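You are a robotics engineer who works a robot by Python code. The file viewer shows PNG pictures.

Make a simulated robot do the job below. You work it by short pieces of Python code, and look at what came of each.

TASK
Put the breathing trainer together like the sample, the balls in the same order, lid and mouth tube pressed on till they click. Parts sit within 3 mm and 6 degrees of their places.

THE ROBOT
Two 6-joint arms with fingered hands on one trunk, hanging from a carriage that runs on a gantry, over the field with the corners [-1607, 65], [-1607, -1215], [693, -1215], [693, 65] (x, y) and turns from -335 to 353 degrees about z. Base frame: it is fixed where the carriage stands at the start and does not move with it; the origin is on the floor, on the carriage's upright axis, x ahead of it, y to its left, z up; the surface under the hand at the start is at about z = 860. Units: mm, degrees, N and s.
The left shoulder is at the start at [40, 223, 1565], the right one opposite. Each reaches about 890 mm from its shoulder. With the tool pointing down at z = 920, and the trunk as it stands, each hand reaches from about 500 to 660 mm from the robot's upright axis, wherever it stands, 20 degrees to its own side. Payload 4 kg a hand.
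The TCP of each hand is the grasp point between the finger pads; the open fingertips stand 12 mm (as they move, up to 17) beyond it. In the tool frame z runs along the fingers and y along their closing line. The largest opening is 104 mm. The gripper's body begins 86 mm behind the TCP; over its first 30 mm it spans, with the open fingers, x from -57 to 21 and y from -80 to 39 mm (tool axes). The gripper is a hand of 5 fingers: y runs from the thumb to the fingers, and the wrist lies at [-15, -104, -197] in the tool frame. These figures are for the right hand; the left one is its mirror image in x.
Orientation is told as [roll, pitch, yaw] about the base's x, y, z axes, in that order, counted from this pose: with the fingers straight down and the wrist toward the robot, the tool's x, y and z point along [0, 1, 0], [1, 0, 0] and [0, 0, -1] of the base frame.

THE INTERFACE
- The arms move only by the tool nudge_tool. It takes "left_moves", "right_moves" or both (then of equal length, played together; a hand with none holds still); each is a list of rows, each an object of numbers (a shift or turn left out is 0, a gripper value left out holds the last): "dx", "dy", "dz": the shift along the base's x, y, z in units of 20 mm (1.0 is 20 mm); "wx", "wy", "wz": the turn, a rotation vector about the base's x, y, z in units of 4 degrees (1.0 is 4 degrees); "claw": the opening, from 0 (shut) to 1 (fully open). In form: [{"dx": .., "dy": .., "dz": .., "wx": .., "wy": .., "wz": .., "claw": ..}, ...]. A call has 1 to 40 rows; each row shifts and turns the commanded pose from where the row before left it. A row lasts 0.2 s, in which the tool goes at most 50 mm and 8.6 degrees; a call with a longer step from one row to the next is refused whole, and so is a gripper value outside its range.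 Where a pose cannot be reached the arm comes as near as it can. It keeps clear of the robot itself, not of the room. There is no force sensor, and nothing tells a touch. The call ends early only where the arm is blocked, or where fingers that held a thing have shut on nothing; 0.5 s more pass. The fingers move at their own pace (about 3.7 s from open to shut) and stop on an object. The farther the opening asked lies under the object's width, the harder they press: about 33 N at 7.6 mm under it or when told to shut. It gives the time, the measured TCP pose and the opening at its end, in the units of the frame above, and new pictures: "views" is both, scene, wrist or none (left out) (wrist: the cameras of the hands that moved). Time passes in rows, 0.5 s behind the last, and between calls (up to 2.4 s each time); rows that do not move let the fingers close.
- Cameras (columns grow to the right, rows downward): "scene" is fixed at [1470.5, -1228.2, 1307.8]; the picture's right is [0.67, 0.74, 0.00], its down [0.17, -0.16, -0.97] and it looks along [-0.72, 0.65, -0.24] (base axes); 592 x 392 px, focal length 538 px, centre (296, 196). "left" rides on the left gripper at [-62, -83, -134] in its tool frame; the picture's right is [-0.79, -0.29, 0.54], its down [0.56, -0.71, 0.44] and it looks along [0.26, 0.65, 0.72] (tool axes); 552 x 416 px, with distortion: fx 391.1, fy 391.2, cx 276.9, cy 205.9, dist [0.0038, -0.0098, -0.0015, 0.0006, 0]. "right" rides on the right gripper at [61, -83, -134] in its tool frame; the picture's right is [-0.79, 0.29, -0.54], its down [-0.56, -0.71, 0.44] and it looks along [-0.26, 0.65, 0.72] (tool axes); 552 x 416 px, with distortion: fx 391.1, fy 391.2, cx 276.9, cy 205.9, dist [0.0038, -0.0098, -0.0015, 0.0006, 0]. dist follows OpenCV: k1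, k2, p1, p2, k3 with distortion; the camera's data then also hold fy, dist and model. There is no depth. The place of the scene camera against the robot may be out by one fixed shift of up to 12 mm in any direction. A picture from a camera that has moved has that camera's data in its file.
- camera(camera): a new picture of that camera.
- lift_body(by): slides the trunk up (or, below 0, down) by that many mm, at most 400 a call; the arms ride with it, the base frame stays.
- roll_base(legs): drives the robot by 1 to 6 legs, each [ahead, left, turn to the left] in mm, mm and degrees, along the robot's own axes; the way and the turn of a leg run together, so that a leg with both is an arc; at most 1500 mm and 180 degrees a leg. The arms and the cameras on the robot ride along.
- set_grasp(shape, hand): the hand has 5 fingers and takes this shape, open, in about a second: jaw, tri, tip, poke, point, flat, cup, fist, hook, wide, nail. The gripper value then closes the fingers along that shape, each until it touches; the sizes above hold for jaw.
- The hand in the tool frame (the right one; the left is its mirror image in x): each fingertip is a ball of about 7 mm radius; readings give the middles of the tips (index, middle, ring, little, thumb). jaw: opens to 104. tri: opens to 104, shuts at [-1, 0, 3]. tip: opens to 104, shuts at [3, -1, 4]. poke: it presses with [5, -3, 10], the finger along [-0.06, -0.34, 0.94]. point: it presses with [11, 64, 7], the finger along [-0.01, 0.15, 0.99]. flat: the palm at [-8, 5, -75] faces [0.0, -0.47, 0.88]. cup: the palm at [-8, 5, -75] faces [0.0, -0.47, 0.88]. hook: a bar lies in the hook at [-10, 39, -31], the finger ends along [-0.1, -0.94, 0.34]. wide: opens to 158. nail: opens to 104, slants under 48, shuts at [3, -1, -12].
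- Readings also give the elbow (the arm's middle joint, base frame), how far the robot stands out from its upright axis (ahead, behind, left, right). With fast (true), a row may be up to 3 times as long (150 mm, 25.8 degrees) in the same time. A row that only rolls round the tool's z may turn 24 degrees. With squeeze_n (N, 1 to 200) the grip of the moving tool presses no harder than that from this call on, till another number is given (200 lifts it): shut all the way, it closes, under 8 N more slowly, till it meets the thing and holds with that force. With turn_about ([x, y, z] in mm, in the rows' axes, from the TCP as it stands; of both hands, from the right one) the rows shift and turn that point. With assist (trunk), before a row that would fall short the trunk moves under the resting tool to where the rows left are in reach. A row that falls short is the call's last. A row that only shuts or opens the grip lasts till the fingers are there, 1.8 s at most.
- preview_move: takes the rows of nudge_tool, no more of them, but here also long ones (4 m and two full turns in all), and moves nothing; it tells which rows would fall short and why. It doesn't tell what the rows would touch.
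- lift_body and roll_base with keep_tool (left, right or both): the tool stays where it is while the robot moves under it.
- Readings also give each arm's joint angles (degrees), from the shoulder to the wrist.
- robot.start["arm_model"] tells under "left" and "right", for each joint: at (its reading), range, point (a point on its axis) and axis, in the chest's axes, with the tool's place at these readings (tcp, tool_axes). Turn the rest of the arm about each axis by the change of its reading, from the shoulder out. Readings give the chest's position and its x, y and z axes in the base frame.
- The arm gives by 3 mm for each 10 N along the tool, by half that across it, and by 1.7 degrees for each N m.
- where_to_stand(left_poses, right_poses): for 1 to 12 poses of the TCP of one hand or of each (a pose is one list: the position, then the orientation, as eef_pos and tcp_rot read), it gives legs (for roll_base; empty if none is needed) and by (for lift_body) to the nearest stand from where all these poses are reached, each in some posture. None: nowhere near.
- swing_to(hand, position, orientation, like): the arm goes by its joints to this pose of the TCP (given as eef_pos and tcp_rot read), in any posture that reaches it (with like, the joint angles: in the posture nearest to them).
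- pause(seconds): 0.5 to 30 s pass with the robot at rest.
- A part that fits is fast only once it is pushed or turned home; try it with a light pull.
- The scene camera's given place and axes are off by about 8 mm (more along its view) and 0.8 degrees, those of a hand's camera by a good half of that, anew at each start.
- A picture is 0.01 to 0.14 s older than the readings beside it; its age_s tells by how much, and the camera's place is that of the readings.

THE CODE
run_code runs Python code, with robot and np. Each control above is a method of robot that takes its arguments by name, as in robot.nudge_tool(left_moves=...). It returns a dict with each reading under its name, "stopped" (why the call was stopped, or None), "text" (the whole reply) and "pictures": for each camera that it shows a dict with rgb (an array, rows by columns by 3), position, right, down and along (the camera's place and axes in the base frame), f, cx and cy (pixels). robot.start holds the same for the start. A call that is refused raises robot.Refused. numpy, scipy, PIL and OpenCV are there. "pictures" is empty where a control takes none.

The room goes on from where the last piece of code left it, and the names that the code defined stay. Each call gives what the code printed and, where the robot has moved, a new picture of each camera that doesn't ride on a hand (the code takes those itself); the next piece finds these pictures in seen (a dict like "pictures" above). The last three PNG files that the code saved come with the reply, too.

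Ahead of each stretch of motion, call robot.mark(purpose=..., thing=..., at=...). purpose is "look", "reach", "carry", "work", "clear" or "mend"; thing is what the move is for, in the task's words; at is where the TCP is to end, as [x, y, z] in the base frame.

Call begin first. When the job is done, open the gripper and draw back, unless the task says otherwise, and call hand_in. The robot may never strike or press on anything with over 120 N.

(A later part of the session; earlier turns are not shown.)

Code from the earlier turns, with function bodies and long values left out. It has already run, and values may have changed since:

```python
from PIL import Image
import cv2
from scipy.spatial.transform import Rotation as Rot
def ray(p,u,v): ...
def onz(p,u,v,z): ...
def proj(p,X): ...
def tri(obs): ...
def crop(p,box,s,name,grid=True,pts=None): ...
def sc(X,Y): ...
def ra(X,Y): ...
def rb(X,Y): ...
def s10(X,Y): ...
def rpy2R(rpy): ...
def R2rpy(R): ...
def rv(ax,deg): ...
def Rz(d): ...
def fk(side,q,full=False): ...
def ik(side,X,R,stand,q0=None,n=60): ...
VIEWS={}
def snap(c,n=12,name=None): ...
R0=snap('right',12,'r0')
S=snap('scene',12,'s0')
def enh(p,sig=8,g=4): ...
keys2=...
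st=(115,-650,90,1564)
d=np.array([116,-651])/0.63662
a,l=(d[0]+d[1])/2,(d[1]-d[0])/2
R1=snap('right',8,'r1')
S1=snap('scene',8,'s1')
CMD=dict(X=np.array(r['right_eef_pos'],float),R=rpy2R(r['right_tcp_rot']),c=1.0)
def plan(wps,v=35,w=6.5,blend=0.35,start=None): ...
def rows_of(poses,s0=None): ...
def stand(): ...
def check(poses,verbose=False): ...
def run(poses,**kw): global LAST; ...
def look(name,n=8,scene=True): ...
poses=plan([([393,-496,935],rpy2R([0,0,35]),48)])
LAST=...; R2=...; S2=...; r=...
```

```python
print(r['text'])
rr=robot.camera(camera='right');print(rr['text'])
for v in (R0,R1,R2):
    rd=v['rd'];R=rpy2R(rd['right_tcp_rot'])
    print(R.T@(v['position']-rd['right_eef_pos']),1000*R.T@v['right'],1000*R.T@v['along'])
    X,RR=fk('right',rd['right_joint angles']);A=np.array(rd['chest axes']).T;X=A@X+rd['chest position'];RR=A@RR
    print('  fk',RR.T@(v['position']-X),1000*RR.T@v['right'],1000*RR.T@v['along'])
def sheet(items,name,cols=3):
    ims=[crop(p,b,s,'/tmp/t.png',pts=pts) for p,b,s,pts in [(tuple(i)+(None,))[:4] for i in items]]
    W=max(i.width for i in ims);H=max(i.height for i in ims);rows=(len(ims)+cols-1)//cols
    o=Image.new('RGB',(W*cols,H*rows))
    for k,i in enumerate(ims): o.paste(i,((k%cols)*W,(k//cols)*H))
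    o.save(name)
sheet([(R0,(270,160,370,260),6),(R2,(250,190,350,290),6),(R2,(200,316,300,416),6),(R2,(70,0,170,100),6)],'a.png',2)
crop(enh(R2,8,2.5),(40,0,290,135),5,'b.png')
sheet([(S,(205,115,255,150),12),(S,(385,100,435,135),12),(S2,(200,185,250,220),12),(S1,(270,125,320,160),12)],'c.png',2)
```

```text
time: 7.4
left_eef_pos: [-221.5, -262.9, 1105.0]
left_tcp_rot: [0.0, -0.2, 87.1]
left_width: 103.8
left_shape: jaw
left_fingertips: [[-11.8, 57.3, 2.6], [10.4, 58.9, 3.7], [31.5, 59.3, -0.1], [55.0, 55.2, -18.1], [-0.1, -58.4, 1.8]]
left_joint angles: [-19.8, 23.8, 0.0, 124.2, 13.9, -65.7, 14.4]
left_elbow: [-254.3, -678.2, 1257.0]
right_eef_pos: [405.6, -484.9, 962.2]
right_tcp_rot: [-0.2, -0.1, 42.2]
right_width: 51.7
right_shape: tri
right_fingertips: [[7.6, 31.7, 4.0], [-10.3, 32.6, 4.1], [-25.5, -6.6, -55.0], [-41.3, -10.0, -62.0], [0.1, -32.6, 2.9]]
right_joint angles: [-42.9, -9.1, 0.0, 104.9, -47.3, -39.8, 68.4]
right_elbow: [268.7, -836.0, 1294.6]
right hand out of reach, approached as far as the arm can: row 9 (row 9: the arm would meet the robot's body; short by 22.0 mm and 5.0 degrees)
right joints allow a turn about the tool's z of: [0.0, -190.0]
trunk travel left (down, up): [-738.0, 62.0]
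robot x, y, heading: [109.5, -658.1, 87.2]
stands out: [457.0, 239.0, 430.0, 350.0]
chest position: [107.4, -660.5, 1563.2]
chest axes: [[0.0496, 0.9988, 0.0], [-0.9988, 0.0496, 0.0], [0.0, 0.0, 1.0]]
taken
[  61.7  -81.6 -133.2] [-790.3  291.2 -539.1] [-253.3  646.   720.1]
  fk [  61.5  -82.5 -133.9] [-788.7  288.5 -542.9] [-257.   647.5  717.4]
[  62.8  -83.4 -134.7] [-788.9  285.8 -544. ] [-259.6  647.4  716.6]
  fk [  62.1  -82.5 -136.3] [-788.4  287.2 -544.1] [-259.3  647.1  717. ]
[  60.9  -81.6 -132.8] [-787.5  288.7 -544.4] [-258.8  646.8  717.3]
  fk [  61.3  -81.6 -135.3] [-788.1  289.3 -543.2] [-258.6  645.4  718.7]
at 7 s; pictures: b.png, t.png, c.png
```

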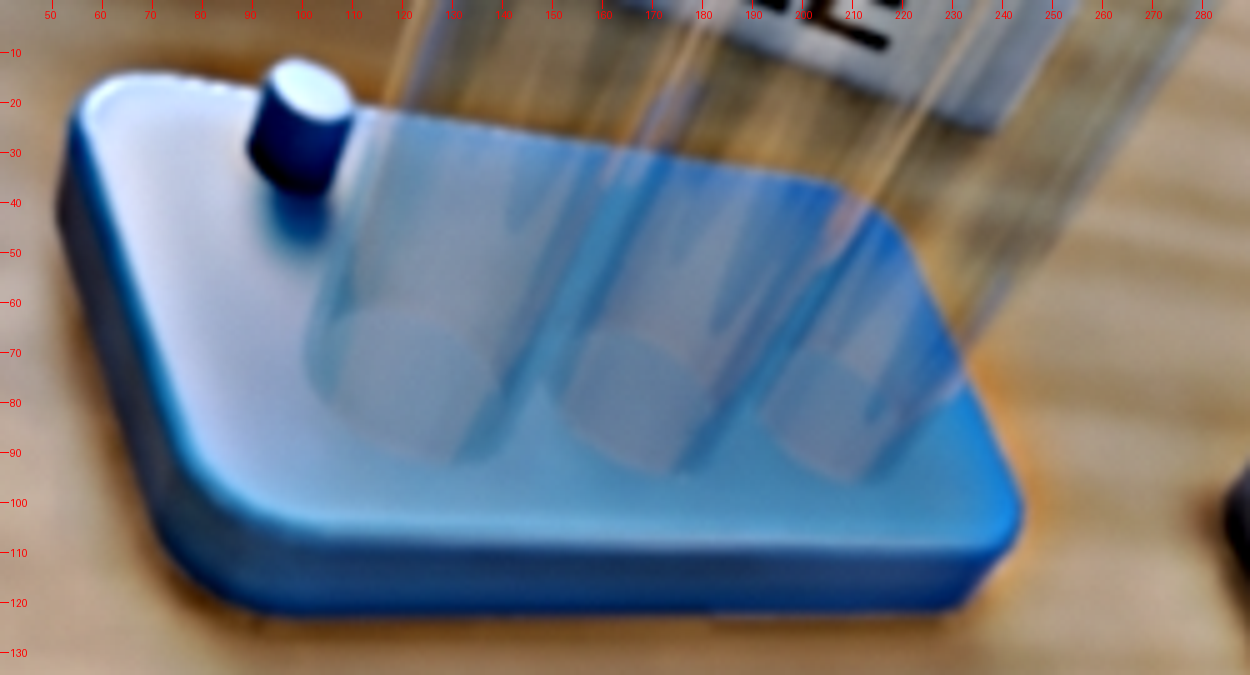

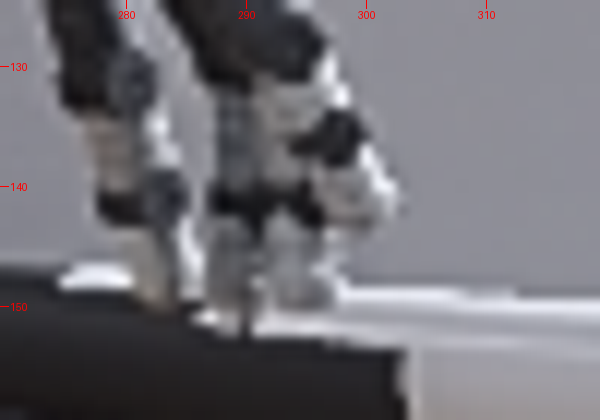

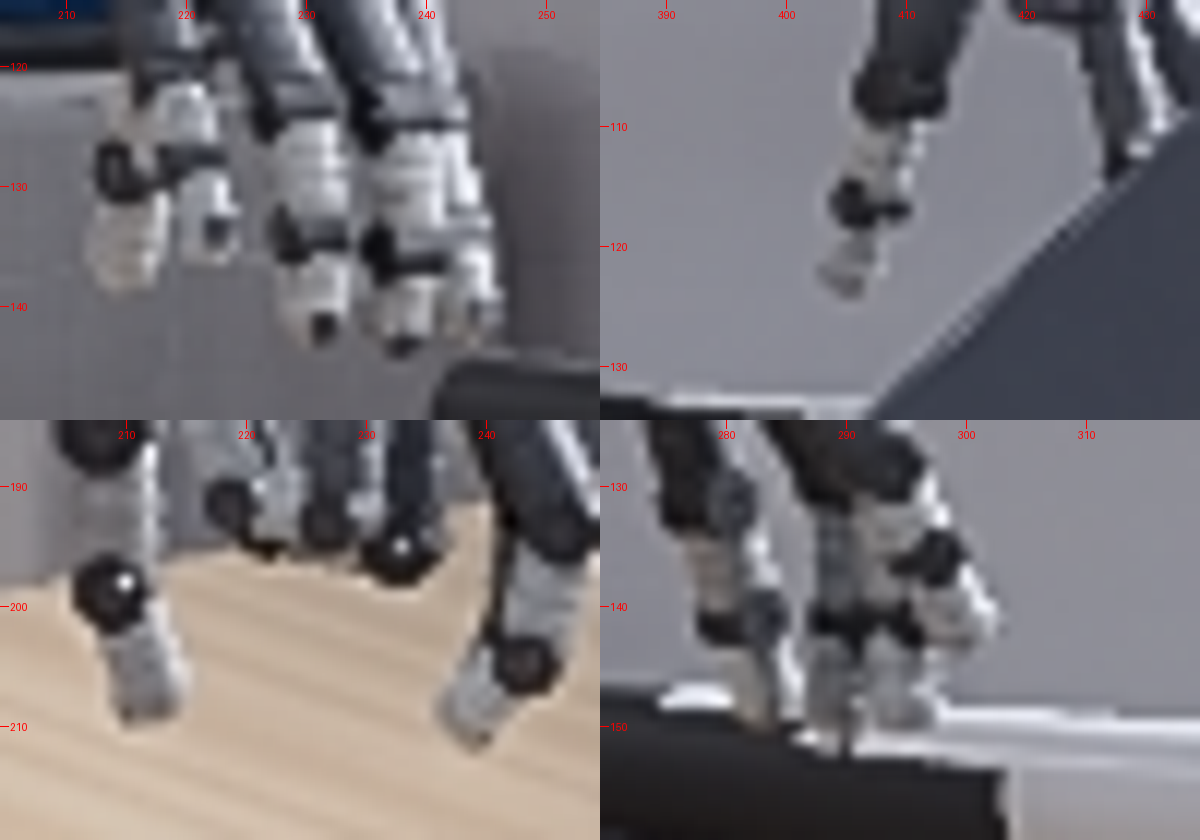

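View /workdir/runs/start0/a.png

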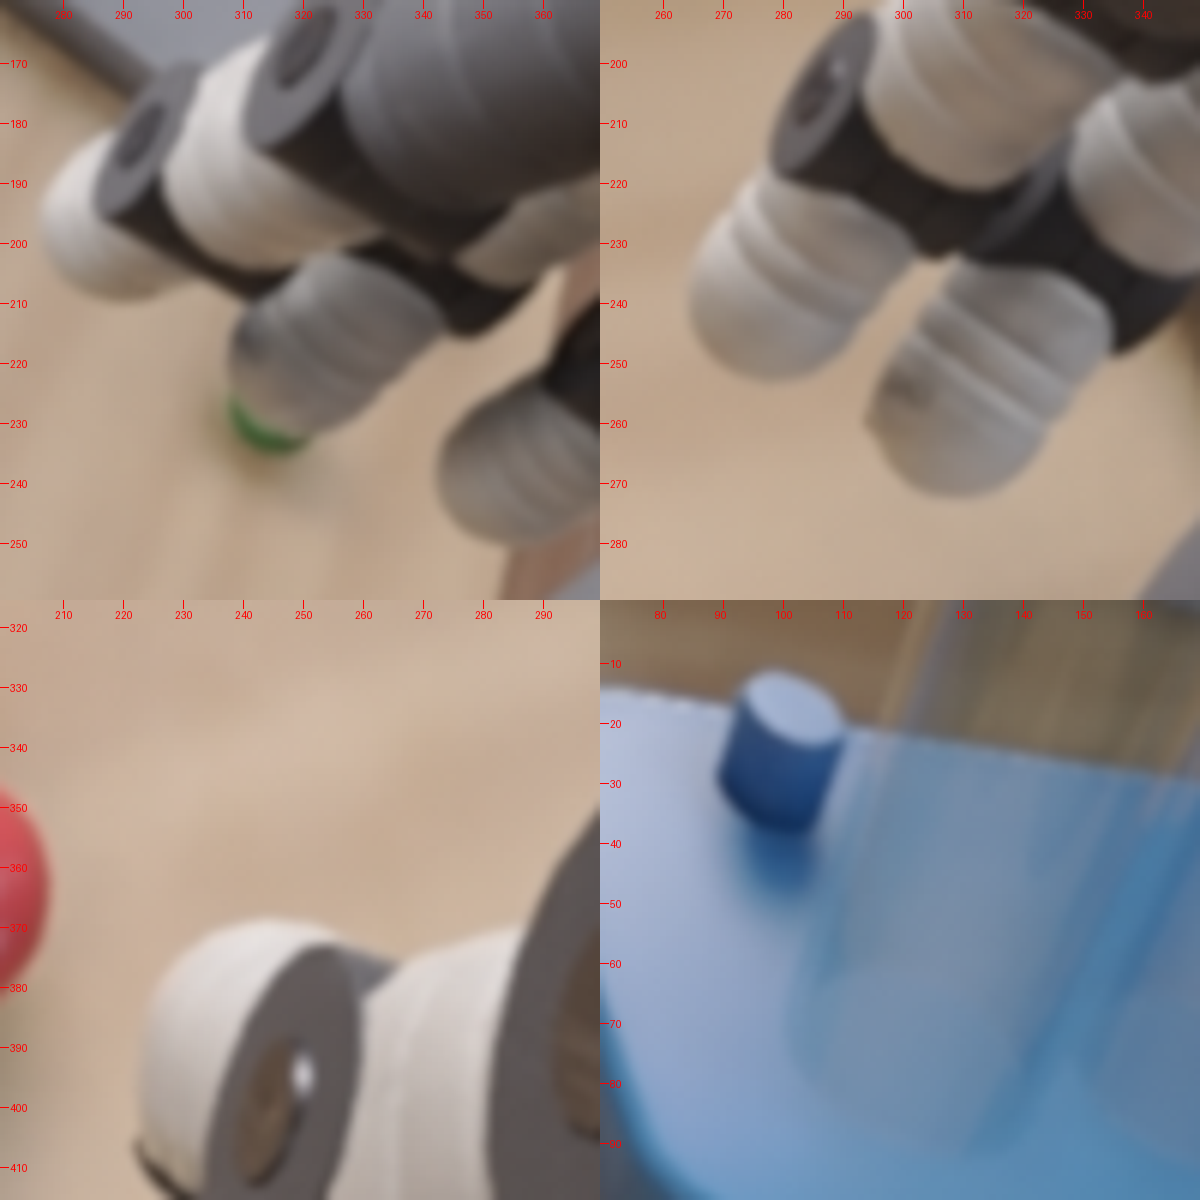

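```python
from scipy.ndimage import map_coordinates
from scipy.spatial import ConvexHull
def sheet(items,name,cols=3):
    import io
    ims=[]
    for it in items:
        p,b,s,pts=(tuple(it)+(None,))[:4]; ims.append(crop(p,b,s,'/tmp/t.bmp',pts=pts))
    W=max(i.width for i in ims);H=max(i.height for i in ims);rows=(len(ims)+cols-1)//cols
    o=Image.new('RGB',(W*cols,H*rows))
    for k,i in enumerate(ims): o.paste(i,((k%cols)*W,(k//cols)*H))
    o.save(name)
def orth(M):
    U,_,V=np.linalg.svd(M);return U@V
_r=np.array([-.7885,.2884,-.5432]);_a=np.array([-.258,.6467,.7178])
MR=orth(np.c_[_r,np.cross(_a,_r),_a]);MT=np.array([61.4,-82.6,-134.])
def given(p): return np.array(p['position'],float),orth(np.c_[p['right'],p['down'],p['along']])
PAR={};PRI={}
def addp(n,v,s): PAR[n]=np.array(v,float).ravel();PRI[n]=(PAR[n].copy(),np.ones(len(PAR[n]))*s)
addp('hc',np.zeros(6),[4,4,4,.5,.5,.5]);addp('sc',np.zeros(6),[12,12,12,.8,.8,.8])
def addview(k): 
    addp('v'+k,np.zeros(6),[.5,.5,.5,.1,.1,.1]);o,C=given(VIEWS['r'+k]);R=C@MR.T;VIEWS['r'+k]['tool']=(o-R@MT,R)
def rvd(v): return cv2.Rodrigues(np.radians(v))[0]
def tool(k,Q=None):
    Q=Q or PAR;X,R=VIEWS['r'+k]['tool'];d=Q['v'+k];return X+d[:3],rvd(d[3:])@R
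SG=given(S)
def cam(name,Q=None):
    Q=Q or PAR;p=dict(VIEWS[name])
    if name[0]=='s':
        o=SG[0]+Q['sc'][:3];C=SG[1]@rvd(Q['sc'][3:]);p['cx']=295.5;p['cy']=195.5
    else:
        X,R=tool(name[1:],Q);o=X+R@(MT+Q['hc'][:3]);C=R@MR@rvd(Q['hc'][3:])
    p.update(position=o,right=C[:,0],down=C[:,1],along=C[:,2]);return p
def proj(p,X):
    X=np.atleast_2d(np.array(X,float))-p['position'];z=X@p['along'];x=X@p['right']/z;y=X@p['down']/z
    if 'dist' in p:
        k1,k2,p1,p2,_=p['dist'];r2=np.minimum(x*x+y*y,1.5);g=1+k1*r2+k2*r2*r2
        x,y=x*g+2*p1*x*y+p2*(r2+2*x*x),y*g+p1*(r2+2*y*y)+2*p2*x*y
    return np.c_[p['f']*x+p['cx'],p.get('fy',p['f'])*y+p['cy']]
def hull(uv): return uv[ConvexHull(uv).vertices]
def sdist(H,pts):
    e=np.roll(H,-1,0)-H;n=np.c_[e[:,1],-e[:,0]];n/=np.linalg.norm(n,axis=1)[:,None]
    return (pts@n.T-(H*n).sum(1)).max(1)
TH=np.linspace(0,2*np.pi,48,endpoint=False);CIR=np.c_[np.cos(TH),np.sin(TH),0*TH]
def rrect(L,W,r,z):
    a=np.linspace(0,np.pi/2,9);o=[]
    for k,(sx,sy) in enumerate([(1,1),(-1,1),(-1,-1),(1,-1)]):
        o.append(np.c_[sx*(L/2-r)+r*np.cos(a+k*np.pi/2),sy*(W/2-r)+r*np.sin(a+k*np.pi/2),0*a+z])
    return np.vstack(o)
def rbox(L,W,r,z0,z1,f=1.5): return np.vstack([rrect(L,W,r,z0),rrect(L,W,r,z1-f),rrect(L-.6*f,W-.6*f,r-.3*f,z1-.3*f),rrect(L-2*f,W-2*f,r-f,z1)])
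def sph(c,r,p):
    d=c-p['position'];D=np.linalg.norm(d);d=d/D;a=np.cross(d,[0,0,1.]);a/=np.linalg.norm(a);b=np.cross(d,a)
    return c-d*r*r/D+r*np.sqrt(1-r*r/D/D)*(CIR[:,:1]*a+CIR[:,1:2]*b)
def inb(Q,X,b='base'):
    x,y,yaw=Q[b][:3];z=Q['tz'][0]+(Q[b][3] if len(Q[b])>3 else 0)
    return np.array(X,float)@Rz(yaw).T+[x,y,z]
addp('tz',[857],20);addp('base',[452,-282,0],50);addp('bd',[130,80,12,18],10);addp('port',[-42,26,5,30],10);addp('br',[10.5],3)
addp('red',[398,-496],50);addp('green',[520,-503],50);addp('yellow',[745,-552],50);addp('samp',[505,-110,-11,45],50)
M={}
M['base']=lambda Q,p:inb(Q,rbox(*Q['bd'][:3],0,Q['bd'][3]))
M['samp']=lambda Q,p:inb(Q,rbox(*Q['bd'][:3],0,Q['bd'][3]),'samp')
def ballc(Q,n): return np.r_[Q[n],Q['tz']+Q['br']]
for n in ('red','green','yellow'): M[n]=lambda Q,p,n=n:sph(ballc(Q,n),Q['br'][0],p)
OBS={}
def opt(key,view,fn,uv,s=.5): OBS[key,view]=('p',view,fn,np.atleast_2d(np.array(uv,float)),s)
def osil(key,view,fn,uv,s=1.): OBS[key,view]=('s',view,fn,np.atleast_2d(np.array(uv,float)),s)
def res1(o,Q,cs):
    kind,view,fn,uv,s=o
    if view not in cs: cs[view]=cam(view,Q)
    p=cs[view]
    if kind=='p': return (proj(p,fn(Q))-uv).ravel()/s
    return sdist(hull(proj(p,fn(Q,p))),uv)/s
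class Rec(dict):
    def __getitem__(s,k): s.used.add(k);return dict.__getitem__(s,k)
def solve(free=None,show=True,rep=False):
    free=list(free or PAR);ix={};n=0
    for k in free: ix[k]=slice(n,n+len(PAR[k]));n+=len(PAR[k])
    dep={}
    for key,o in OBS.items():
        Q=Rec(PAR);Q.used=set();res1(o,Q,{});u=Q.used&set(free)
        if u: dep[key]=u
    for it in range(15):
        A=np.zeros((n,n));g=np.zeros(n);cs={}
        r0={k:res1(OBS[k],PAR,cs) for k in dep};J={k:np.zeros((len(r0[k]),n)) for k in dep}
        for b in free:
            ks=[k for k in dep if b in dep[k]]
            for j in range(len(PAR[b])):
                Q=dict(PAR);Q[b]=PAR[b].copy();Q[b][j]+=.01;cs={}
                for k in ks: J[k][:,ix[b].start+j]=(res1(OBS[k],Q,cs)-r0[k])/.01
            m,s=PRI[b];A[ix[b],ix[b]]+=np.diag(1/s**2);g[ix[b]]+=(PAR[b]-m)/s**2
        for k in dep:
            w=1/np.sqrt(1+(r0[k]/1.5)**2) if it>1 else np.ones(len(r0[k]));A+=J[k].T@(J[k]*w[:,None]);g+=J[k].T@(r0[k]*w)
        d=-np.linalg.solve(A,g)
        for b in free: PAR[b]=PAR[b]+d[ix[b]]
        if it>2 and np.abs(d).max()<.03: break
    sd=np.sqrt(np.diag(np.linalg.inv(A)))
    if show:
        for b in (free if show is True else show): print(b,np.round(PAR[b],2).tolist(),'+-',np.round(sd[ix[b]],2).tolist())
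    if rep: print({k:round(float(np.sqrt(np.mean(r0[k]**2))*OBS[k][4]),2) for k in dep})
def edges(view,fn,chan,rng=3,step=3,minstep=4,sign=-1,mask=None):
    """edge points along the model's outline; chan(rgb)-> scalar image; sign -1: falls outward; 0: any"""
    p=cam(view);H=hull(proj(p,fn(PAR,p)));I=chan(p['f32']);Hc=np.vstack([H,H[:1]])
    s=np.r_[0,np.cumsum(np.linalg.norm(np.diff(Hc,axis=0),axis=1))];f=lambda t:np.array([np.interp(t%s[-1],s,Hc[:,0]),np.interp(t%s[-1],s,Hc[:,1])])
    out=[];ts=np.arange(-rng-1,rng+1.01,.125)
    for t in np.arange(0,s[-1],step):
        c=f(t);e=f(t+1)-f(t-1);n=np.array([e[1],-e[0]]);n/=np.linalg.norm(n)
        if not(rng+1<c[0]<I.shape[1]-rng-2 and rng+1<c[1]<I.shape[0]-rng-2) or (mask and not mask(*c)): continue
        q=c+ts[:,None]*n
        if I.ndim==3:
            v=np.stack([map_coordinates(I[...,j],[q[:,1],q[:,0]],order=3,prefilter=False) for j in range(3)],1);gr=np.linalg.norm(v[16:]-v[:-16],axis=1)
        else:
            v=map_coordinates(I,[q[:,1],q[:,0]],order=3,prefilter=False);gr=v[16:]-v[:-16];gr=gr*sign if sign else np.abs(gr)
        i=gr.argmax()
        if 0<i<len(gr)-1 and gr[i]>minstep: out.append(q[i+8])
    return np.array(out)
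blue=lambda a:a[...,2]-a[...,0];redc=lambda a:a[...,0]-a[...,1];greenc=lambda a:a[...,1]-a[...,0];yelc=lambda a:a[...,1]-a[...,2];rgbc=lambda a:a
for k in '012': addview(k)
def tips(k,idx): return lambda Q:tool(k,Q)[0]+np.array(VIEWS['r'+k]['rd']['right_fingertips'])[idx]@tool(k,Q)[1].T
opt('tips','r0',tips('0',[0,1,2]),[(290.2,195.7),(320.8,218.3),(355.2,237.2)],1.2)
opt('tips','r2',tips('2',[0,1,4]),[(278.8,238.3),(308.8,258.2),(244.5,391.5)],1.5)
opt('tips','s0',tips('0',[0,1,2,3,4]),[(243.8,141),(237.8,141.8),(230.9,140.9),(222.2,134.3),(215.2,135.8)],.6)
opt('tips','s1',tips('1',[0,1,2,3,4]),[(283.3,147.7),(289.3,149.1),(294.9,147.7),(300.2,141.3),(246,152)],.6)
opt('tips','s2',tips('2',[1,4]),[(238.8,209.3),(211.8,206.7)],.5)
lt=np.array(robot.start['left_eef_pos'])+rpy2R(robot.start['left_tcp_rot'])@robot.start['left_fingertips'][4]
opt('lt','s0',lambda Q:lt,[(405.2,121.8)],.6)
ptop=lambda Q:inb(Q,[Q['port'][0],Q['port'][1],Q['port'][3]])
opt('pt','r0',ptop,[(118,167.2)],.6);opt('pt','r1',ptop,[(140.2,180.2)],.7);opt('pt','r2',ptop,[(101.8,17.2)],.5);opt('pt','s0',ptop,[(295.4,217)],.5)
def tie(n,obs,s=.8):
    X,_=tri([(cam(v),*uv) for v,uv in obs]);addp(n,X,100)
    for v,uv in obs: opt(n,v,lambda Q,n=n:Q[n],[uv],s)
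r1b=lambda X,Y:(140+X/5-.5,5+Y/5-.5)
tie('pl1',[('s0',s10(885,715)[1:]),('r0',ra(762,250)[1:]),('r1',r1b(738,1062))],1)
tie('pl2',[('s0',s10(485,560)[1:]),('r0',ra(40,585)[1:]),('r1',r1b(108,498))],1)
tie('ring3',[('s0',sc(613,765)[1:]),('r0',rb(820,787)[1:])]);tie('ring2',[('s0',sc(528,729)[1:]),('r0',rb(782,890)[1:])])
for v,uv in [('r0',(287,301)),('r2',(187.7,365)),('s0',(222.7,241))]: opt('red',v,lambda Q:ballc(Q,'red'),[uv],.6)
opt('green','s0',lambda Q:ballc(Q,'green'),[(250.3,254.1)]);opt('yellow','s0',lambda Q:ballc(Q,'yellow'),[sc(497,793)[1:]])
r2b=lambda X,Y:(40+X/5-.5,Y/5-.5);r1a=lambda X,Y:(70+X/6-.5,130+Y/6-.5)
osil('base','r2',M['base'],[r2b(*q) for q in [(140,72),(700,160),(950,330),(1025,510),(950,610),(600,614),(300,618),(170,550),(57,210),(75,110)]])
osil('base','r1',M['base'],[r1a(*q) for q in [(310,234),(170,370),(58,570),(400,800),(720,962),(870,800),(928,630),(580,380)]])
osil('base','r0',M['base'],[ra(*q)[1:] for q in [(780,565),(600,740),(445,950),(740,1155),(920,950),(1030,760)]])
solve(show=False)
for it in range(2):
    for v in ('r0','r1','r2','s0'): osil('base',v,M['base'],edges(v,M['base'],rgbc,2.5,4 if v[0]=='r' else 2,15),1.2 if v[0]=='r' else .8)
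    for v in ('r0','r2','s0'): osil('red',v,M['red'],edges(v,M['red'],rgbc,2,2 if v!='r2' else 4,15),1.2 if v[0]=='r' else .8)
    osil('green','s0',M['green'],edges('s0',M['green'],rgbc,1.5,2,15),.8)
    solve(show=it==1,rep=it==1)
def ov(view,names,box,s,name=None,e=False):
    p=cam(view);pts=[]
    for n in names:
        H=hull(proj(p,(M[n] if isinstance(n,str) else n)(PAR,p)));Hc=np.vstack([H,H[:1]]);sl=np.r_[0,np.cumsum(np.linalg.norm(np.diff(Hc,axis=0),axis=1))];t=np.arange(0,min(sl[-1],5000),12/s)
        pts+=list(zip(np.interp(t,sl,Hc[:,0]),np.interp(t,sl,Hc[:,1])))
    im=enh(p,8,2.5) if e else p
    if name: crop(im,box,s,name,pts=pts)
    return (im,box,s,pts)
sheet([ov('r2',['base'],(40,0,260,135),3),ov('r1',['base'],(70,150,240,300),4),ov('r0',['base'],(80,100,220,240),4),ov('s0',['base','samp'],(265,180,395,245),5)],'a.png',2)
```

```text
hc [3.03, 7.56, 2.1, 0.13, 0.26, -0.1] +- [0.76, 0.7, 0.78, 0.16, 0.14, 0.17]
sc [-10.63, 2.76, -7.66, -0.07, 0.3, -0.16] +- [4.64, 3.12, 4.08, 0.16, 0.15, 0.13]
tz [860.58] +- [0.86]
base [453.59, -285.75, 0.1] +- [0.58, 0.59, 0.26]
bd [134.77, 78.75, 15.22, 18.14] +- [0.56, 0.4, 0.57, 0.45]
port [-40.09, 24.92, 5.0, 31.62] +- [0.4, 0.53, 10.0, 0.66]
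br [10.9] +- [0.11]
red [400.99, -493.87] +- [0.71, 0.63]
green [523.69, -504.07] +- [2.15, 1.76]
yellow [739.62, -551.19] +- [2.79, 2.64]
samp [505.0, -110.0, -11.0, 45.0] +- [50.0, 50.0, 50.0, 50.0]
v0 [0.23, -0.2, 0.16, -0.06, -0.05, 0.02] +- [0.45, 0.44, 0.42, 0.09, 0.09, 0.08]
v1 [0.39, 0.29, -0.39, -0.09, -0.04, -0.01] +- [0.45, 0.45, 0.43, 0.09, 0.09, 0.09]
v2 [-0.55, -0.07, 0.18, 0.09, 0.04, -0.03] +- [0.42, 0.42, 0.43, 0.09, 0.09, 0.08]
pl1 [574.42, -204.6, 903.17] +- [1.52, 1.45, 1.76]
pl2 [386.63, -167.47, 903.99] +- [1.15, 1.17, 1.66]
ring3 [742.16, -488.88, 866.39] +- [2.3, 1.91, 1.65]
ring2 [691.33, -487.68, 866.65] +- [2.23, 1.78, 1.64]
{('tips', 'r0'): 0.96, ('tips', 'r2'): 2.45, ('tips', 's0'): 0.38, ('tips', 's1'): 0.46, ('tips', 's2'): 0.76, ('lt', 's0'): 0.28, ('pt', 'r0'): 0.12, ('pt', 'r1'): 0.4, ('pt', 'r2'): 0.06, ('pt', 's0'): 0.15, ('pl1', 's0'): 0.39, ('pl1', 'r0'): 0.62, ('pl1', 'r1'): 0.64, ('pl2', 's0'): 0.35, ('pl2', 'r0'): 0.21, ('pl2', 'r1'): 0.37, ('ring3', 's0'): 0.04, ('ring3', 'r0'): 0.04, ('ring2', 's0'): 0.15, ('ring2', 'r0'): 0.12, ('red', 'r0'): 0.19, ('red', 'r2'): 0.21, ('red', 's0'): 0.76, ('green', 's0'): 0.54, ('yellow', 's0'): 0.0, ('base', 'r2'): 0.35, ('base', 'r1'): 0.27, ('base', 'r0'): 0.57, ('base', 's0'): 0.25}
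at 7 s; pictures: a.png
```

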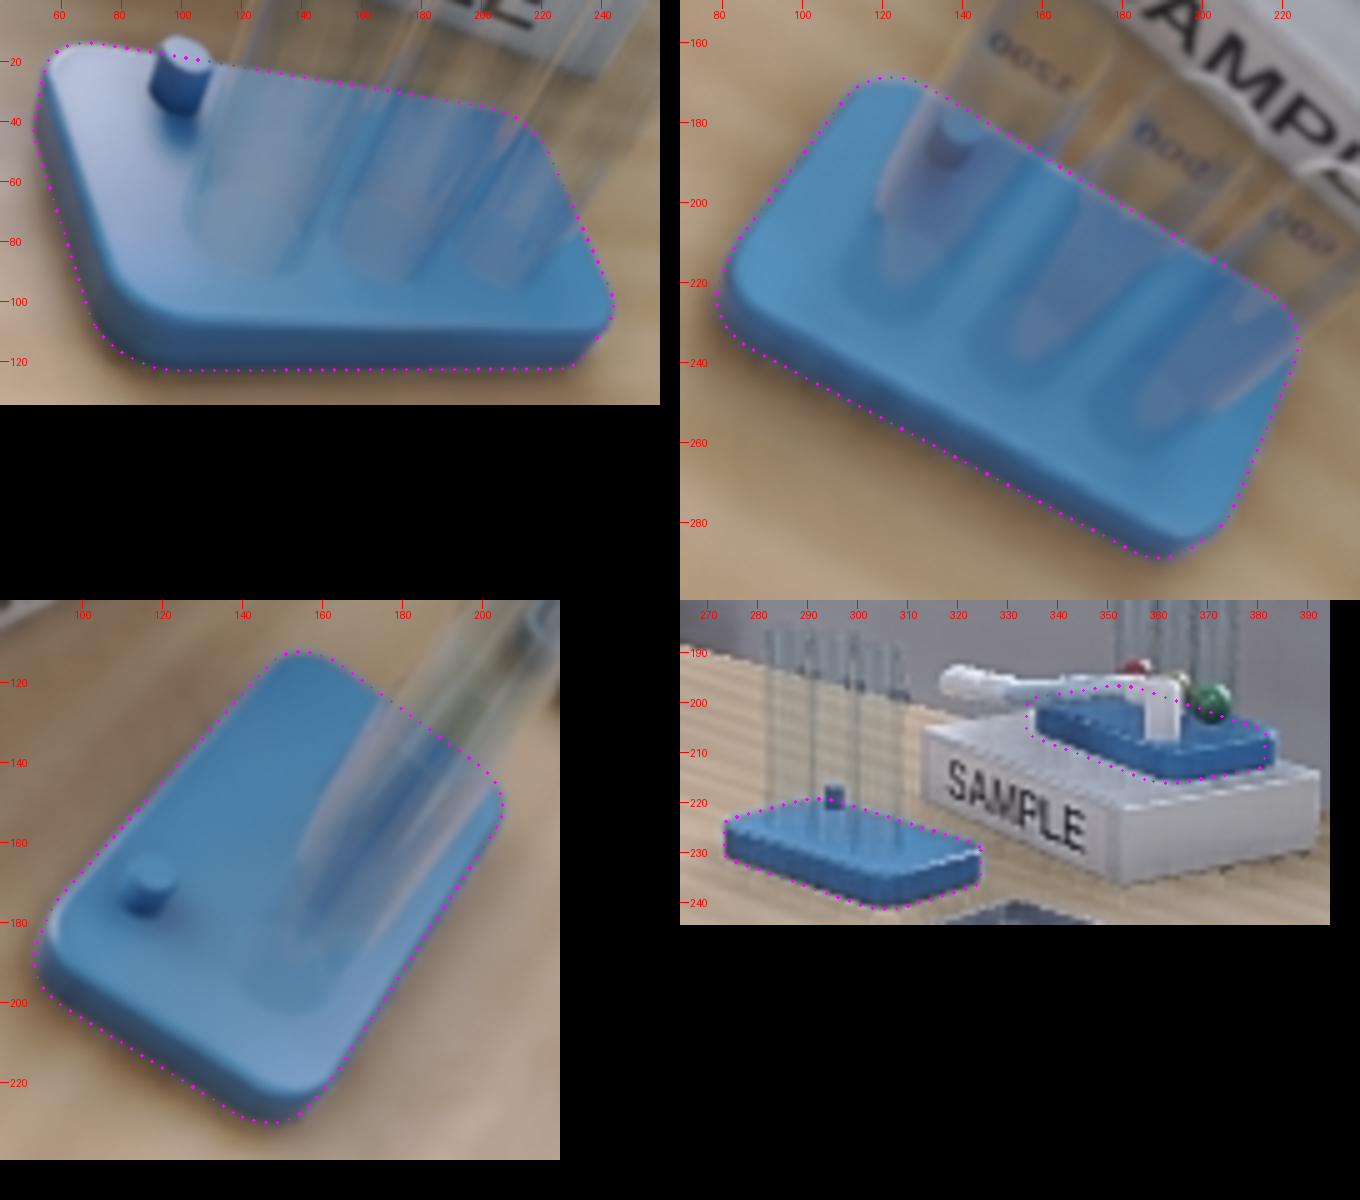

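```python
addp('tube',[0,-13,33,14,115],[1,10,10,5,20])
def tubec(Q,i,z=None,b='base'):
    t=Q['tube'];v=np.array([t[0]+(i-1)*t[2],t[1],t[4] if z is None else z])
    if b=='samp': v[:2]*=-1
    return inb(Q,v,b)
for i in range(3): M['t%d'%i]=lambda Q,p,i=i:np.vstack([tubec(Q,i)+CIR*Q['tube'][3],tubec(Q,i,Q['bd'][3])+CIR*Q['tube'][3]])
for i in range(3): M['rim%d'%i]=lambda Q,p,i=i:tubec(Q,i)+CIR*Q['tube'][3]
M['port']=lambda Q,p:np.vstack([ptop(Q)+CIR*Q['port'][2],ptop(Q)+CIR*Q['port'][2]+[0,0,Q['bd'][3]-Q['port'][3]]])
for i,L in enumerate([[(237,540),(270,590),(325,610),(380,580),(290,445),(400,210),(530,85),(655,200),(560,365),(480,445)],[(427,635),(460,693),(515,712),(570,685),(600,400),(690,255),(790,222),(862,370),(750,485)],[(607,730),(640,790),(690,810),(750,783),(790,505),(970,358),(930,630)]]): osil('t%d'%i,'r1',M['t%d'%i],[r1a(*q) for q in L],1)
for i,L in enumerate([[(305,350),(340,425),(450,465),(510,430),(610,160),(365,160),(425,10)],[(550,385),(600,455),(680,475),(730,420),(880,190)],[(755,420),(800,470),(860,485),(960,380),(1200,30)]]): osil('t%d'%i,'r2',M['t%d'%i],[r2b(*q) for q in L],1.3)
osil('t0','s0',M['t0'],[(281.4,190),(281.5,205),(281.5,215),(286.5,183.8)],.5);osil('t2','s0',M['t2'],[(309,193),(309,215),(304,187.3)],.5)
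osil('port','r2',M['port'],[(70+(X-600)/6-.5,(Y-600)/6-.5) for X,Y in [(717,775),(732,715),(845,718),(825,790),(790,835),(745,818),(778,668)]],.7)
solve(show=['hc','tz','base','bd','tube','port','red'])
sheet([ov('r2',['t0','t1','t2','port'],(70,0,290,135),3,e=True),ov('r1',['t0','t1','t2'],(90,130,260,280),4,e=True),ov('r0',['t0','t1','t2'],(100,70,260,220),4,e=True),ov('s0',['t0','t1','t2'],(265,175,335,245),8)],'a.png',2)
def resync():
    p=robot.camera(camera='right')['pictures']['right'];o,C=given(p);R=C@MR.T;X=o-R@MT
    CMD.update(X=(2*X+LAST['right_eef_pos'])/3,R=orth(2*R+rpy2R(LAST['right_tcp_rot'])))
resync();CMD['c']=51/104;print(CMD['X'],R2rpy(CMD['R']))
def preview(poses):
    pv=robot.preview_move(right_moves=rows_of(poses));return pv
c=ballc(PAR,'red')
for yaw in (45,52,60):
    poses=plan([(c+[0,0,30],rpy2R([0,0,yaw]),42),(c+[0,0,4],None,40)],v=25);check(poses);pv=preview(poses);print(pv)
```

```text
hc [2.92, 7.6, 2.16, 0.14, 0.24, -0.09] +- [0.72, 0.68, 0.76, 0.15, 0.13, 0.17]
tz [860.58] +- [0.86]
base [453.54, -285.67, 0.09] +- [0.57, 0.59, 0.25]
bd [134.81, 78.84, 15.3, 18.0] +- [0.54, 0.38, 0.56, 0.42]
tube [-0.53, -13.49, 33.68, 13.42, 129.85] +- [0.27, 0.36, 0.25, 0.19, 0.9]
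port [-40.11, 24.83, 5.6, 31.61] +- [0.32, 0.41, 0.22, 0.58]
red [400.97, -493.76] +- [0.7, 0.62]
[ 406.4 -484.8  961.4] [-0.3 -0.1 42.2]
n 6 margin 14.3 max dq 5.7 err 0.2 q [-37.3  -4.3   0.   83.2 -61.7 -29.2  89.9]
{'stopped': None, 'text': 'every row is in reach\nright fingertips at the last pose, as now bent (base frame): [[418.0, -467.0, 871.0], [432.0, -478.0, 871.0], [415.0, -518.0, 930.0], [425.0, -531.0, 937.0], [378.0, -518.0, 872.0]]', 'every row is in reach': '', 'right fingertips at the last pose, as now bent (base frame)': [[418.0, -467.0, 871.0], [432.0, -478.0, 871.0], [415.0, -518.0, 930.0], [425.0, -531.0, 937.0], [378.0, -518.0, 872.0]], 'pictures': {}}
n 6 margin 14.4 max dq 5.6 err 0.2 q [-38.2  -2.7   0.   83.4 -60.4 -24.5  84.7]
{'stopped': None, 'text': 'every row is in reach\nright fingertips at the last pose, as now bent (base frame): [[414.0, -465.0, 871.0], [430.0, -474.0, 871.0], [418.0, -516.0, 930.0], [429.0, -528.0, 937.0], [381.0, -520.0, 872.0]]', 'every row is in reach': '', 'right fingertips at the last pose, as now bent (base frame)': [[414.0, -465.0, 871.0], [430.0, -474.0, 871.0], [418.0, -516.0, 930.0], [429.0, -528.0, 937.0], [381.0, -520.0, 872.0]], 'pictures': {}}
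n 6 margin 14.6 max dq 6.9 err 0.1 q [-38.9  -1.    0.   83.7 -57.3 -19.4  77.1]
{'stopped': None, 'text': 'every row is in reach\nright fingertips at the last pose, as now bent (base frame): [[410.0, -463.0, 871.0], [427.0, -470.0, 871.0], [421.0, -513.0, 930.0], [433.0, -524.0, 937.0], [385.0, -523.0, 872.0]]', 'every row is in reach': '', 'right fingertips at the last pose, as now bent (base frame)': [[410.0, -463.0, 871.0], [427.0, -470.0, 871.0], [421.0, -513.0, 930.0], [433.0, -524.0, 937.0], [385.0, -523.0, 872.0]], 'pictures': {}}
at 7 s; pictures: scene, a.png
```

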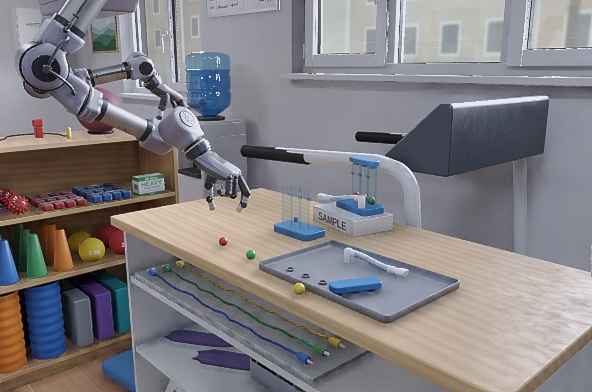

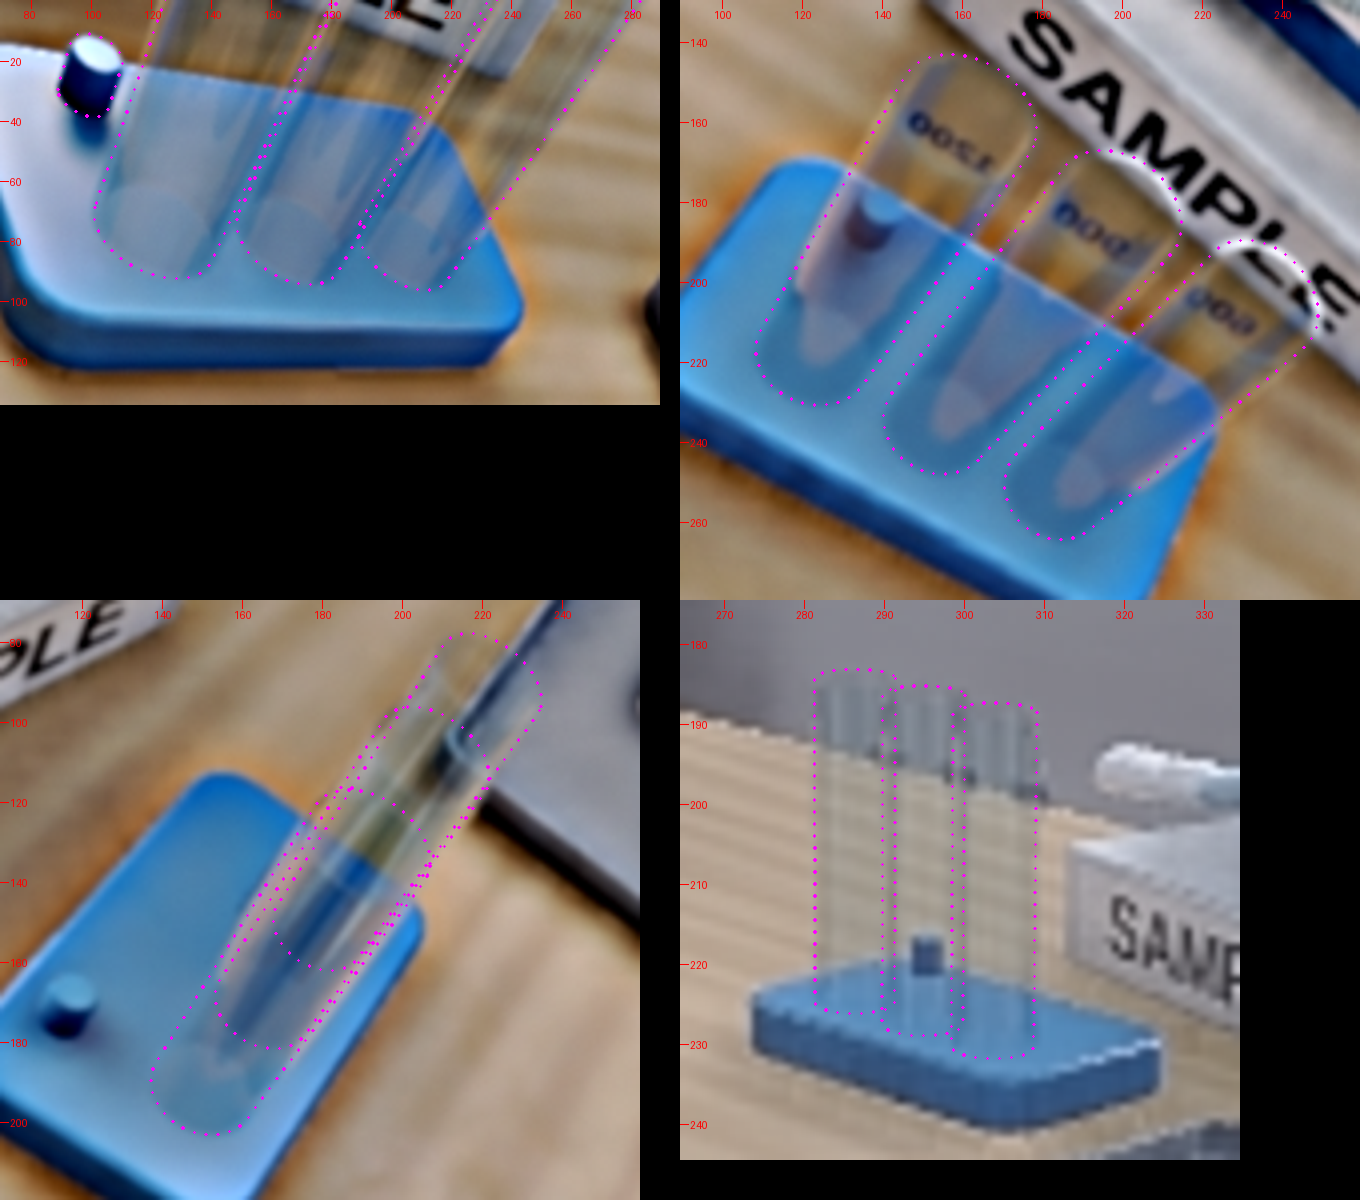

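```python
def go(wps,v=35,w=6.5,blend=.35,**kw):
    poses=plan(wps,v,w,blend);check(poses);pv=preview(poses)
    if 'every row is in reach' not in pv['text']:
        print('NOT RUN',pv['text']);raise RuntimeError('preview')
    return run(poses,**kw)
BT=np.array([-1.2,1.0,3.0])
Rg=rpy2R([0,0,50]);Xg=ballc(PAR,'red')-Rg@BT
robot.mark(purpose='reach',thing='red ball',at=Xg.tolist())
r=go([(Xg+[0,0,30],Rg,40),(Xg,None,36)],v=25)
R3,S3=look('3');addview('3');print(r['right_fingertips'],tool('3')[0],R2rpy(tool('3')[1]))
o=ov('r3',['red'],(180,200,380,416),4);o=o[:3]+(o[3]+list(proj(cam('r3'),tips('3',[0,1,4])(PAR))),)
sheet([o,(S3,(190,200,270,270),10)],'a.png',2)
```

```text
n 6 margin 14.4 max dq 5.7 err 0.2 q [-37.9  -3.3   0.   83.  -61.4 -25.8  86.8]
t 9.1 stopped None | cmd [ 399.4 -493.8  874.5] [ 0.  0. 50.] | read [400.9, -494.0, 871.6] [0.2, -0.1, 50.3] w 35.3
["right joints allow a turn about the tool's z of: [30.0, -20.0]"]
[[8.8, 24.7, 3.5], [-10.6, 24.3, 4.3], [-25.7, -6.6, -55.9], [-41.3, -10.0, -62.0], [0.6, -25.2, 3.1]] [ 400.1 -495.1  872.9] [ 0.1 -0.1 50.3]
at 9 s; pictures: scene, a.png
```

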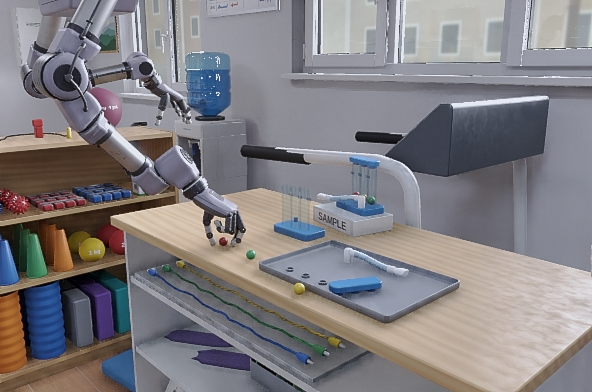

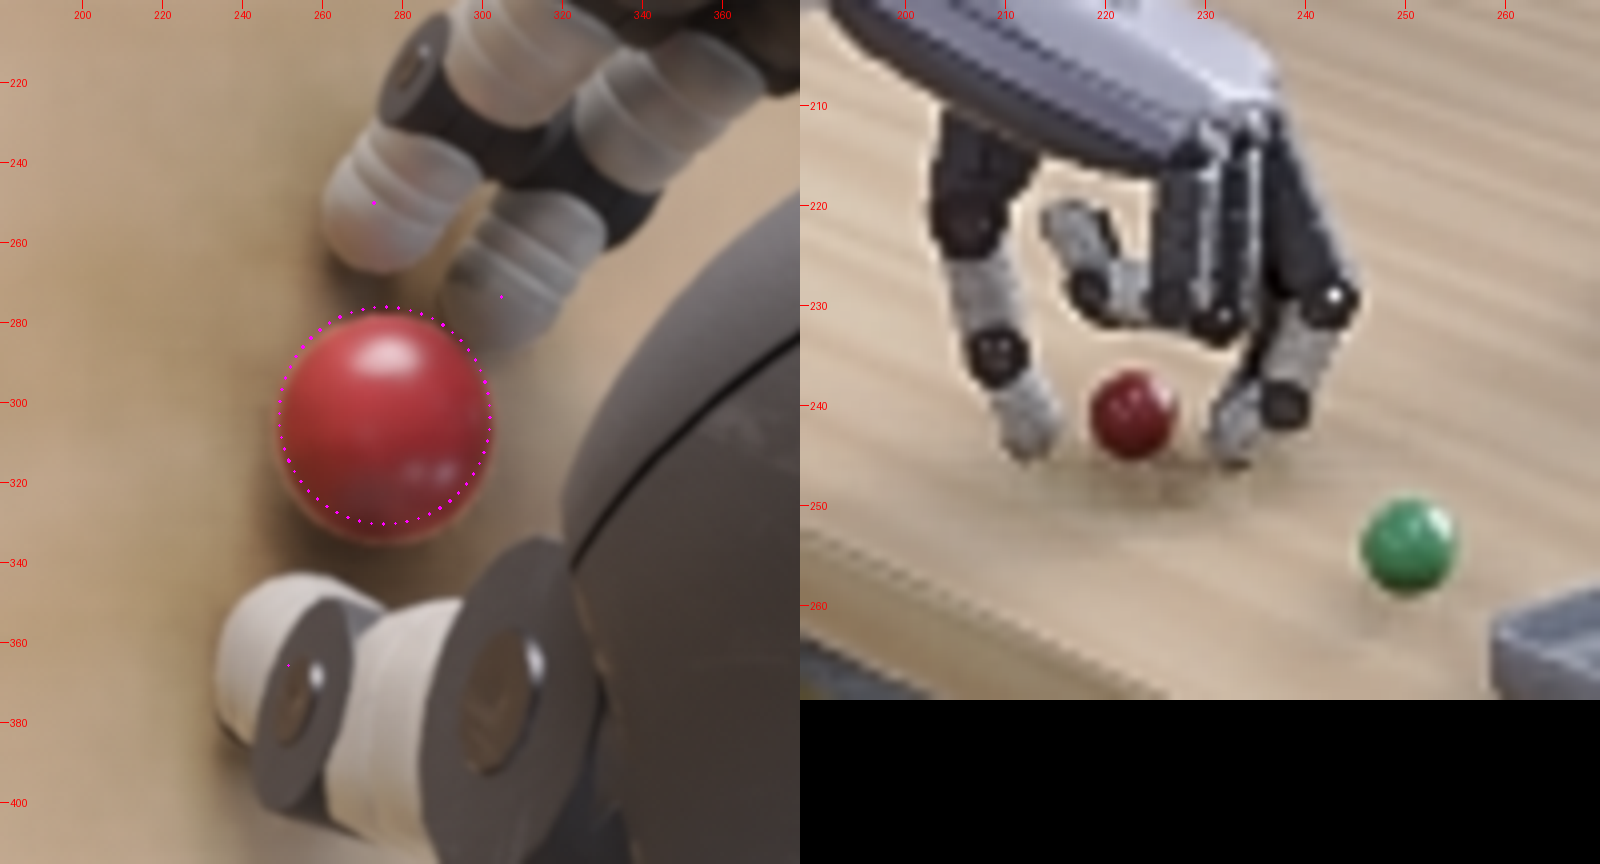

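```python
osil('red','r3',M['red'],edges('r3',M['red'],rgbc,6,8,12),1.5)
solve(show=['hc','tz','br','red','v3','base'])
CMD['X']=CMD['X']+[.8,-.6,-1.8]
r=run([(CMD['X']+[0,0,1.0],CMD['R'],31/104),(CMD['X']+[0,0,1.0],CMD['R'],0.)],squeeze_n=10)
R4,S4=look('4');addview('4');print(r['right_fingertips'],tool('4')[0],R2rpy(tool('4')[1]))
o=ov('r4',['red'],(180,200,380,416),4);o=o[:3]+(o[3]+list(proj(cam('r4'),tips('4',[0,1,4])(PAR))),)
sheet([o,(S4,(190,200,270,270),10)],'a.png',2)
```

```text
hc [3.12, 7.76, 1.91, 0.06, 0.23, -0.13] +- [0.7, 0.67, 0.69, 0.14, 0.13, 0.16]
tz [860.21] +- [0.75]
br [11.01] +- [0.09]
red [400.97, -494.32] +- [0.64, 0.47]
v3 [0.11, 0.52, -0.05, 0.0, 0.0, 0.0] +- [0.42, 0.38, 0.46, 0.1, 0.1, 0.1]
base [453.54, -285.94, 0.07] +- [0.56, 0.57, 0.24]
t 11.2 stopped None | cmd [ 400.2 -494.4  873.7] [ 0.  0. 50.] | read [400.8, -493.4, 874.7] [0.2, -0.1, 50.3] w 18.4
["right joints allow a turn about the tool's z of: [30.0, -20.0]"]
[[6.7, 15.6, 3.2], [-9.6, 14.3, 2.9], [-26.4, -7.3, -60.4], [-41.6, -10.1, -66.4], [0.1, -15.9, 2.4]] [ 399.9 -493.6  874.2] [ 0.1 -0.2 50.3]
at 11 s; pictures: scene, a.png
```

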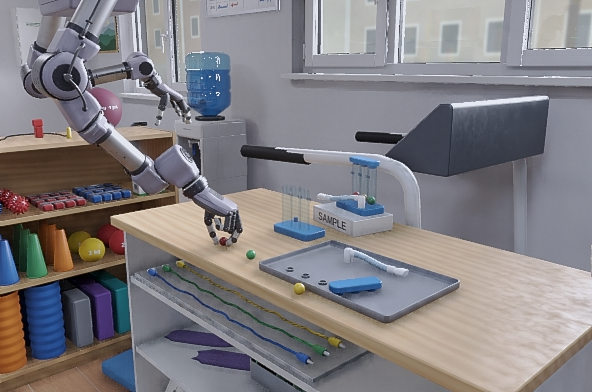

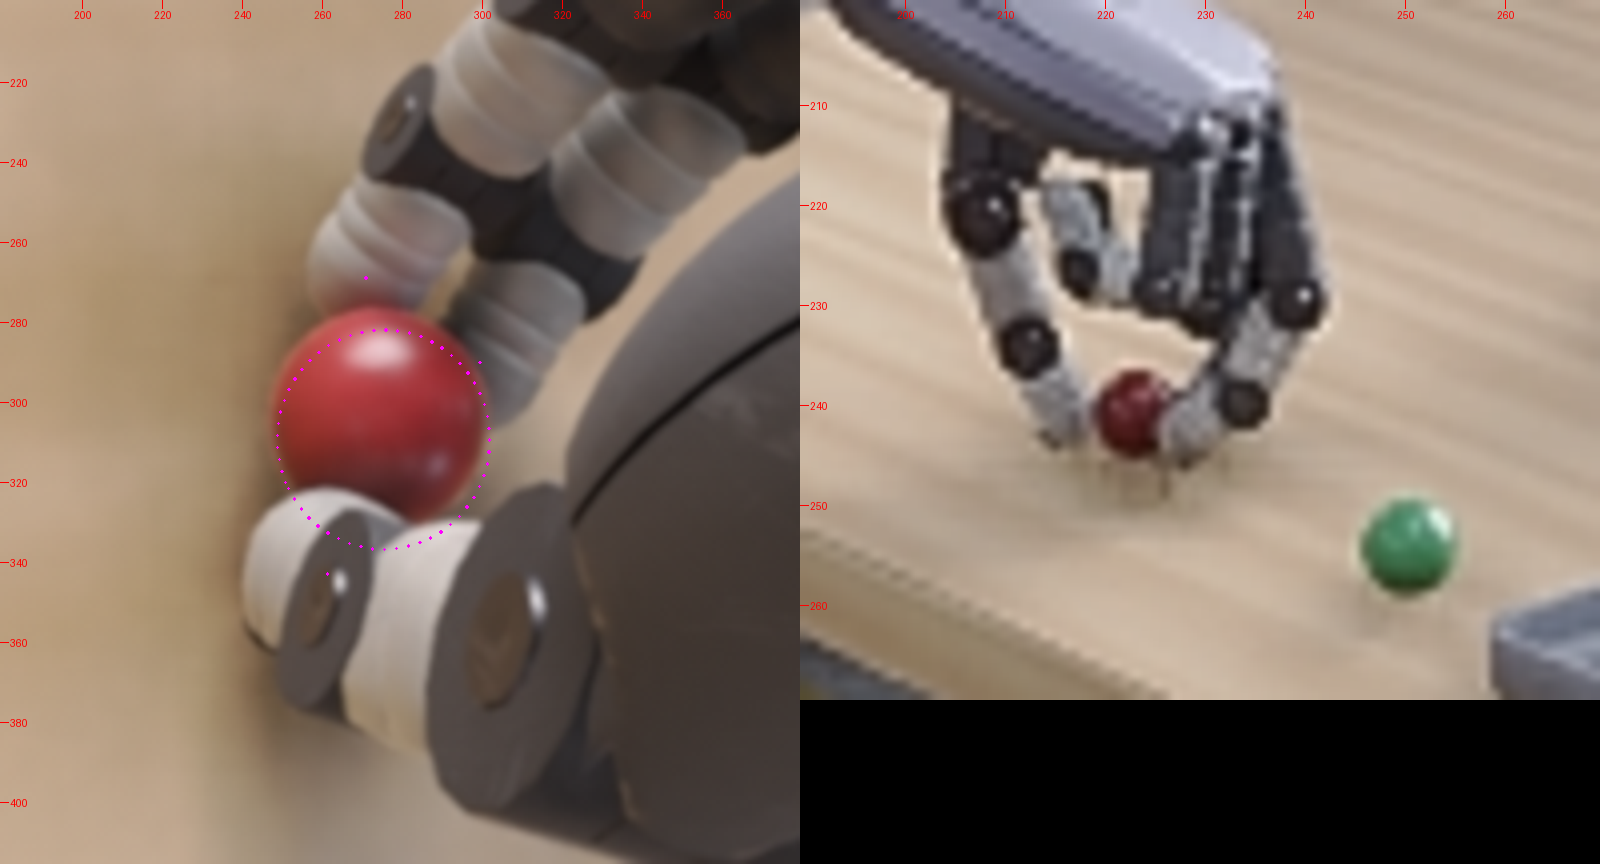

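```python
BT=np.array([-.5,1.8,2.5])
Rt=rpy2R([0,0,60]);Xt=tubec(PAR,2)+[0,0,11]-Rt@BT
robot.mark(purpose='carry',thing='red ball',at=Xt.tolist())
r=go([(CMD['X']+[3,8,60],None,None),([455,-375,1040],Rt,None),(Xt+[0,0,14],None,None)],blend=.45)
R5,S5=look('5');addview('5');print(r['right_fingertips'],tool('5')[0],R2rpy(tool('5')[1]))
def heldball(k,name):
    if name not in PAR: addp(name,BT,[1.5,1.5,1.5])
    return lambda Q,p:sph(tool(k,Q)[0]+tool(k,Q)[1]@Q[name],Q['br'][0],p)
hb=heldball('5','hred')
sheet([ov('r5',[hb,'base','t0','t1','t2'],(60,170,380,416),3),ov('s5',[hb,'t0','t1','t2'],(265,150,335,225),10)],'a.png',2)
crop(enh(R5,8,2.5),(60,170,380,416),4,'b.png')
```

```text
n 11 margin 17.2 max dq 10.8 err 0.2 q [-17.4   8.9   0.  106.3 -12.3 -57.3  36.1]
t 13.2 stopped stopped in row 8 (right hand): the held thing left the tool; the commanded pose is now the measured one | cmd [ 485.4 -300.6 1017.7] [ 0.  0. 60.] | read [456.6, -369.2, 1031.8] [0.4, 0.2, 59.6] w 0.0
["right joints allow a turn about the tool's z of: [100.0, -150.0]", 'stopped in row 8 (right hand): the held thing left the tool; the commanded pose is now the measured one']
[[6.3, 8.9, 4.1], [-9.4, 5.1, 4.3], [-25.9, -7.2, -54.6], [-42.5, -10.0, -62.1], [0.1, -7.1, 2.7]] [ 456.2 -370.7 1031.2] [ 0.5  0.1 59.5]
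at 14 s; pictures: scene, a.png, b.png
```

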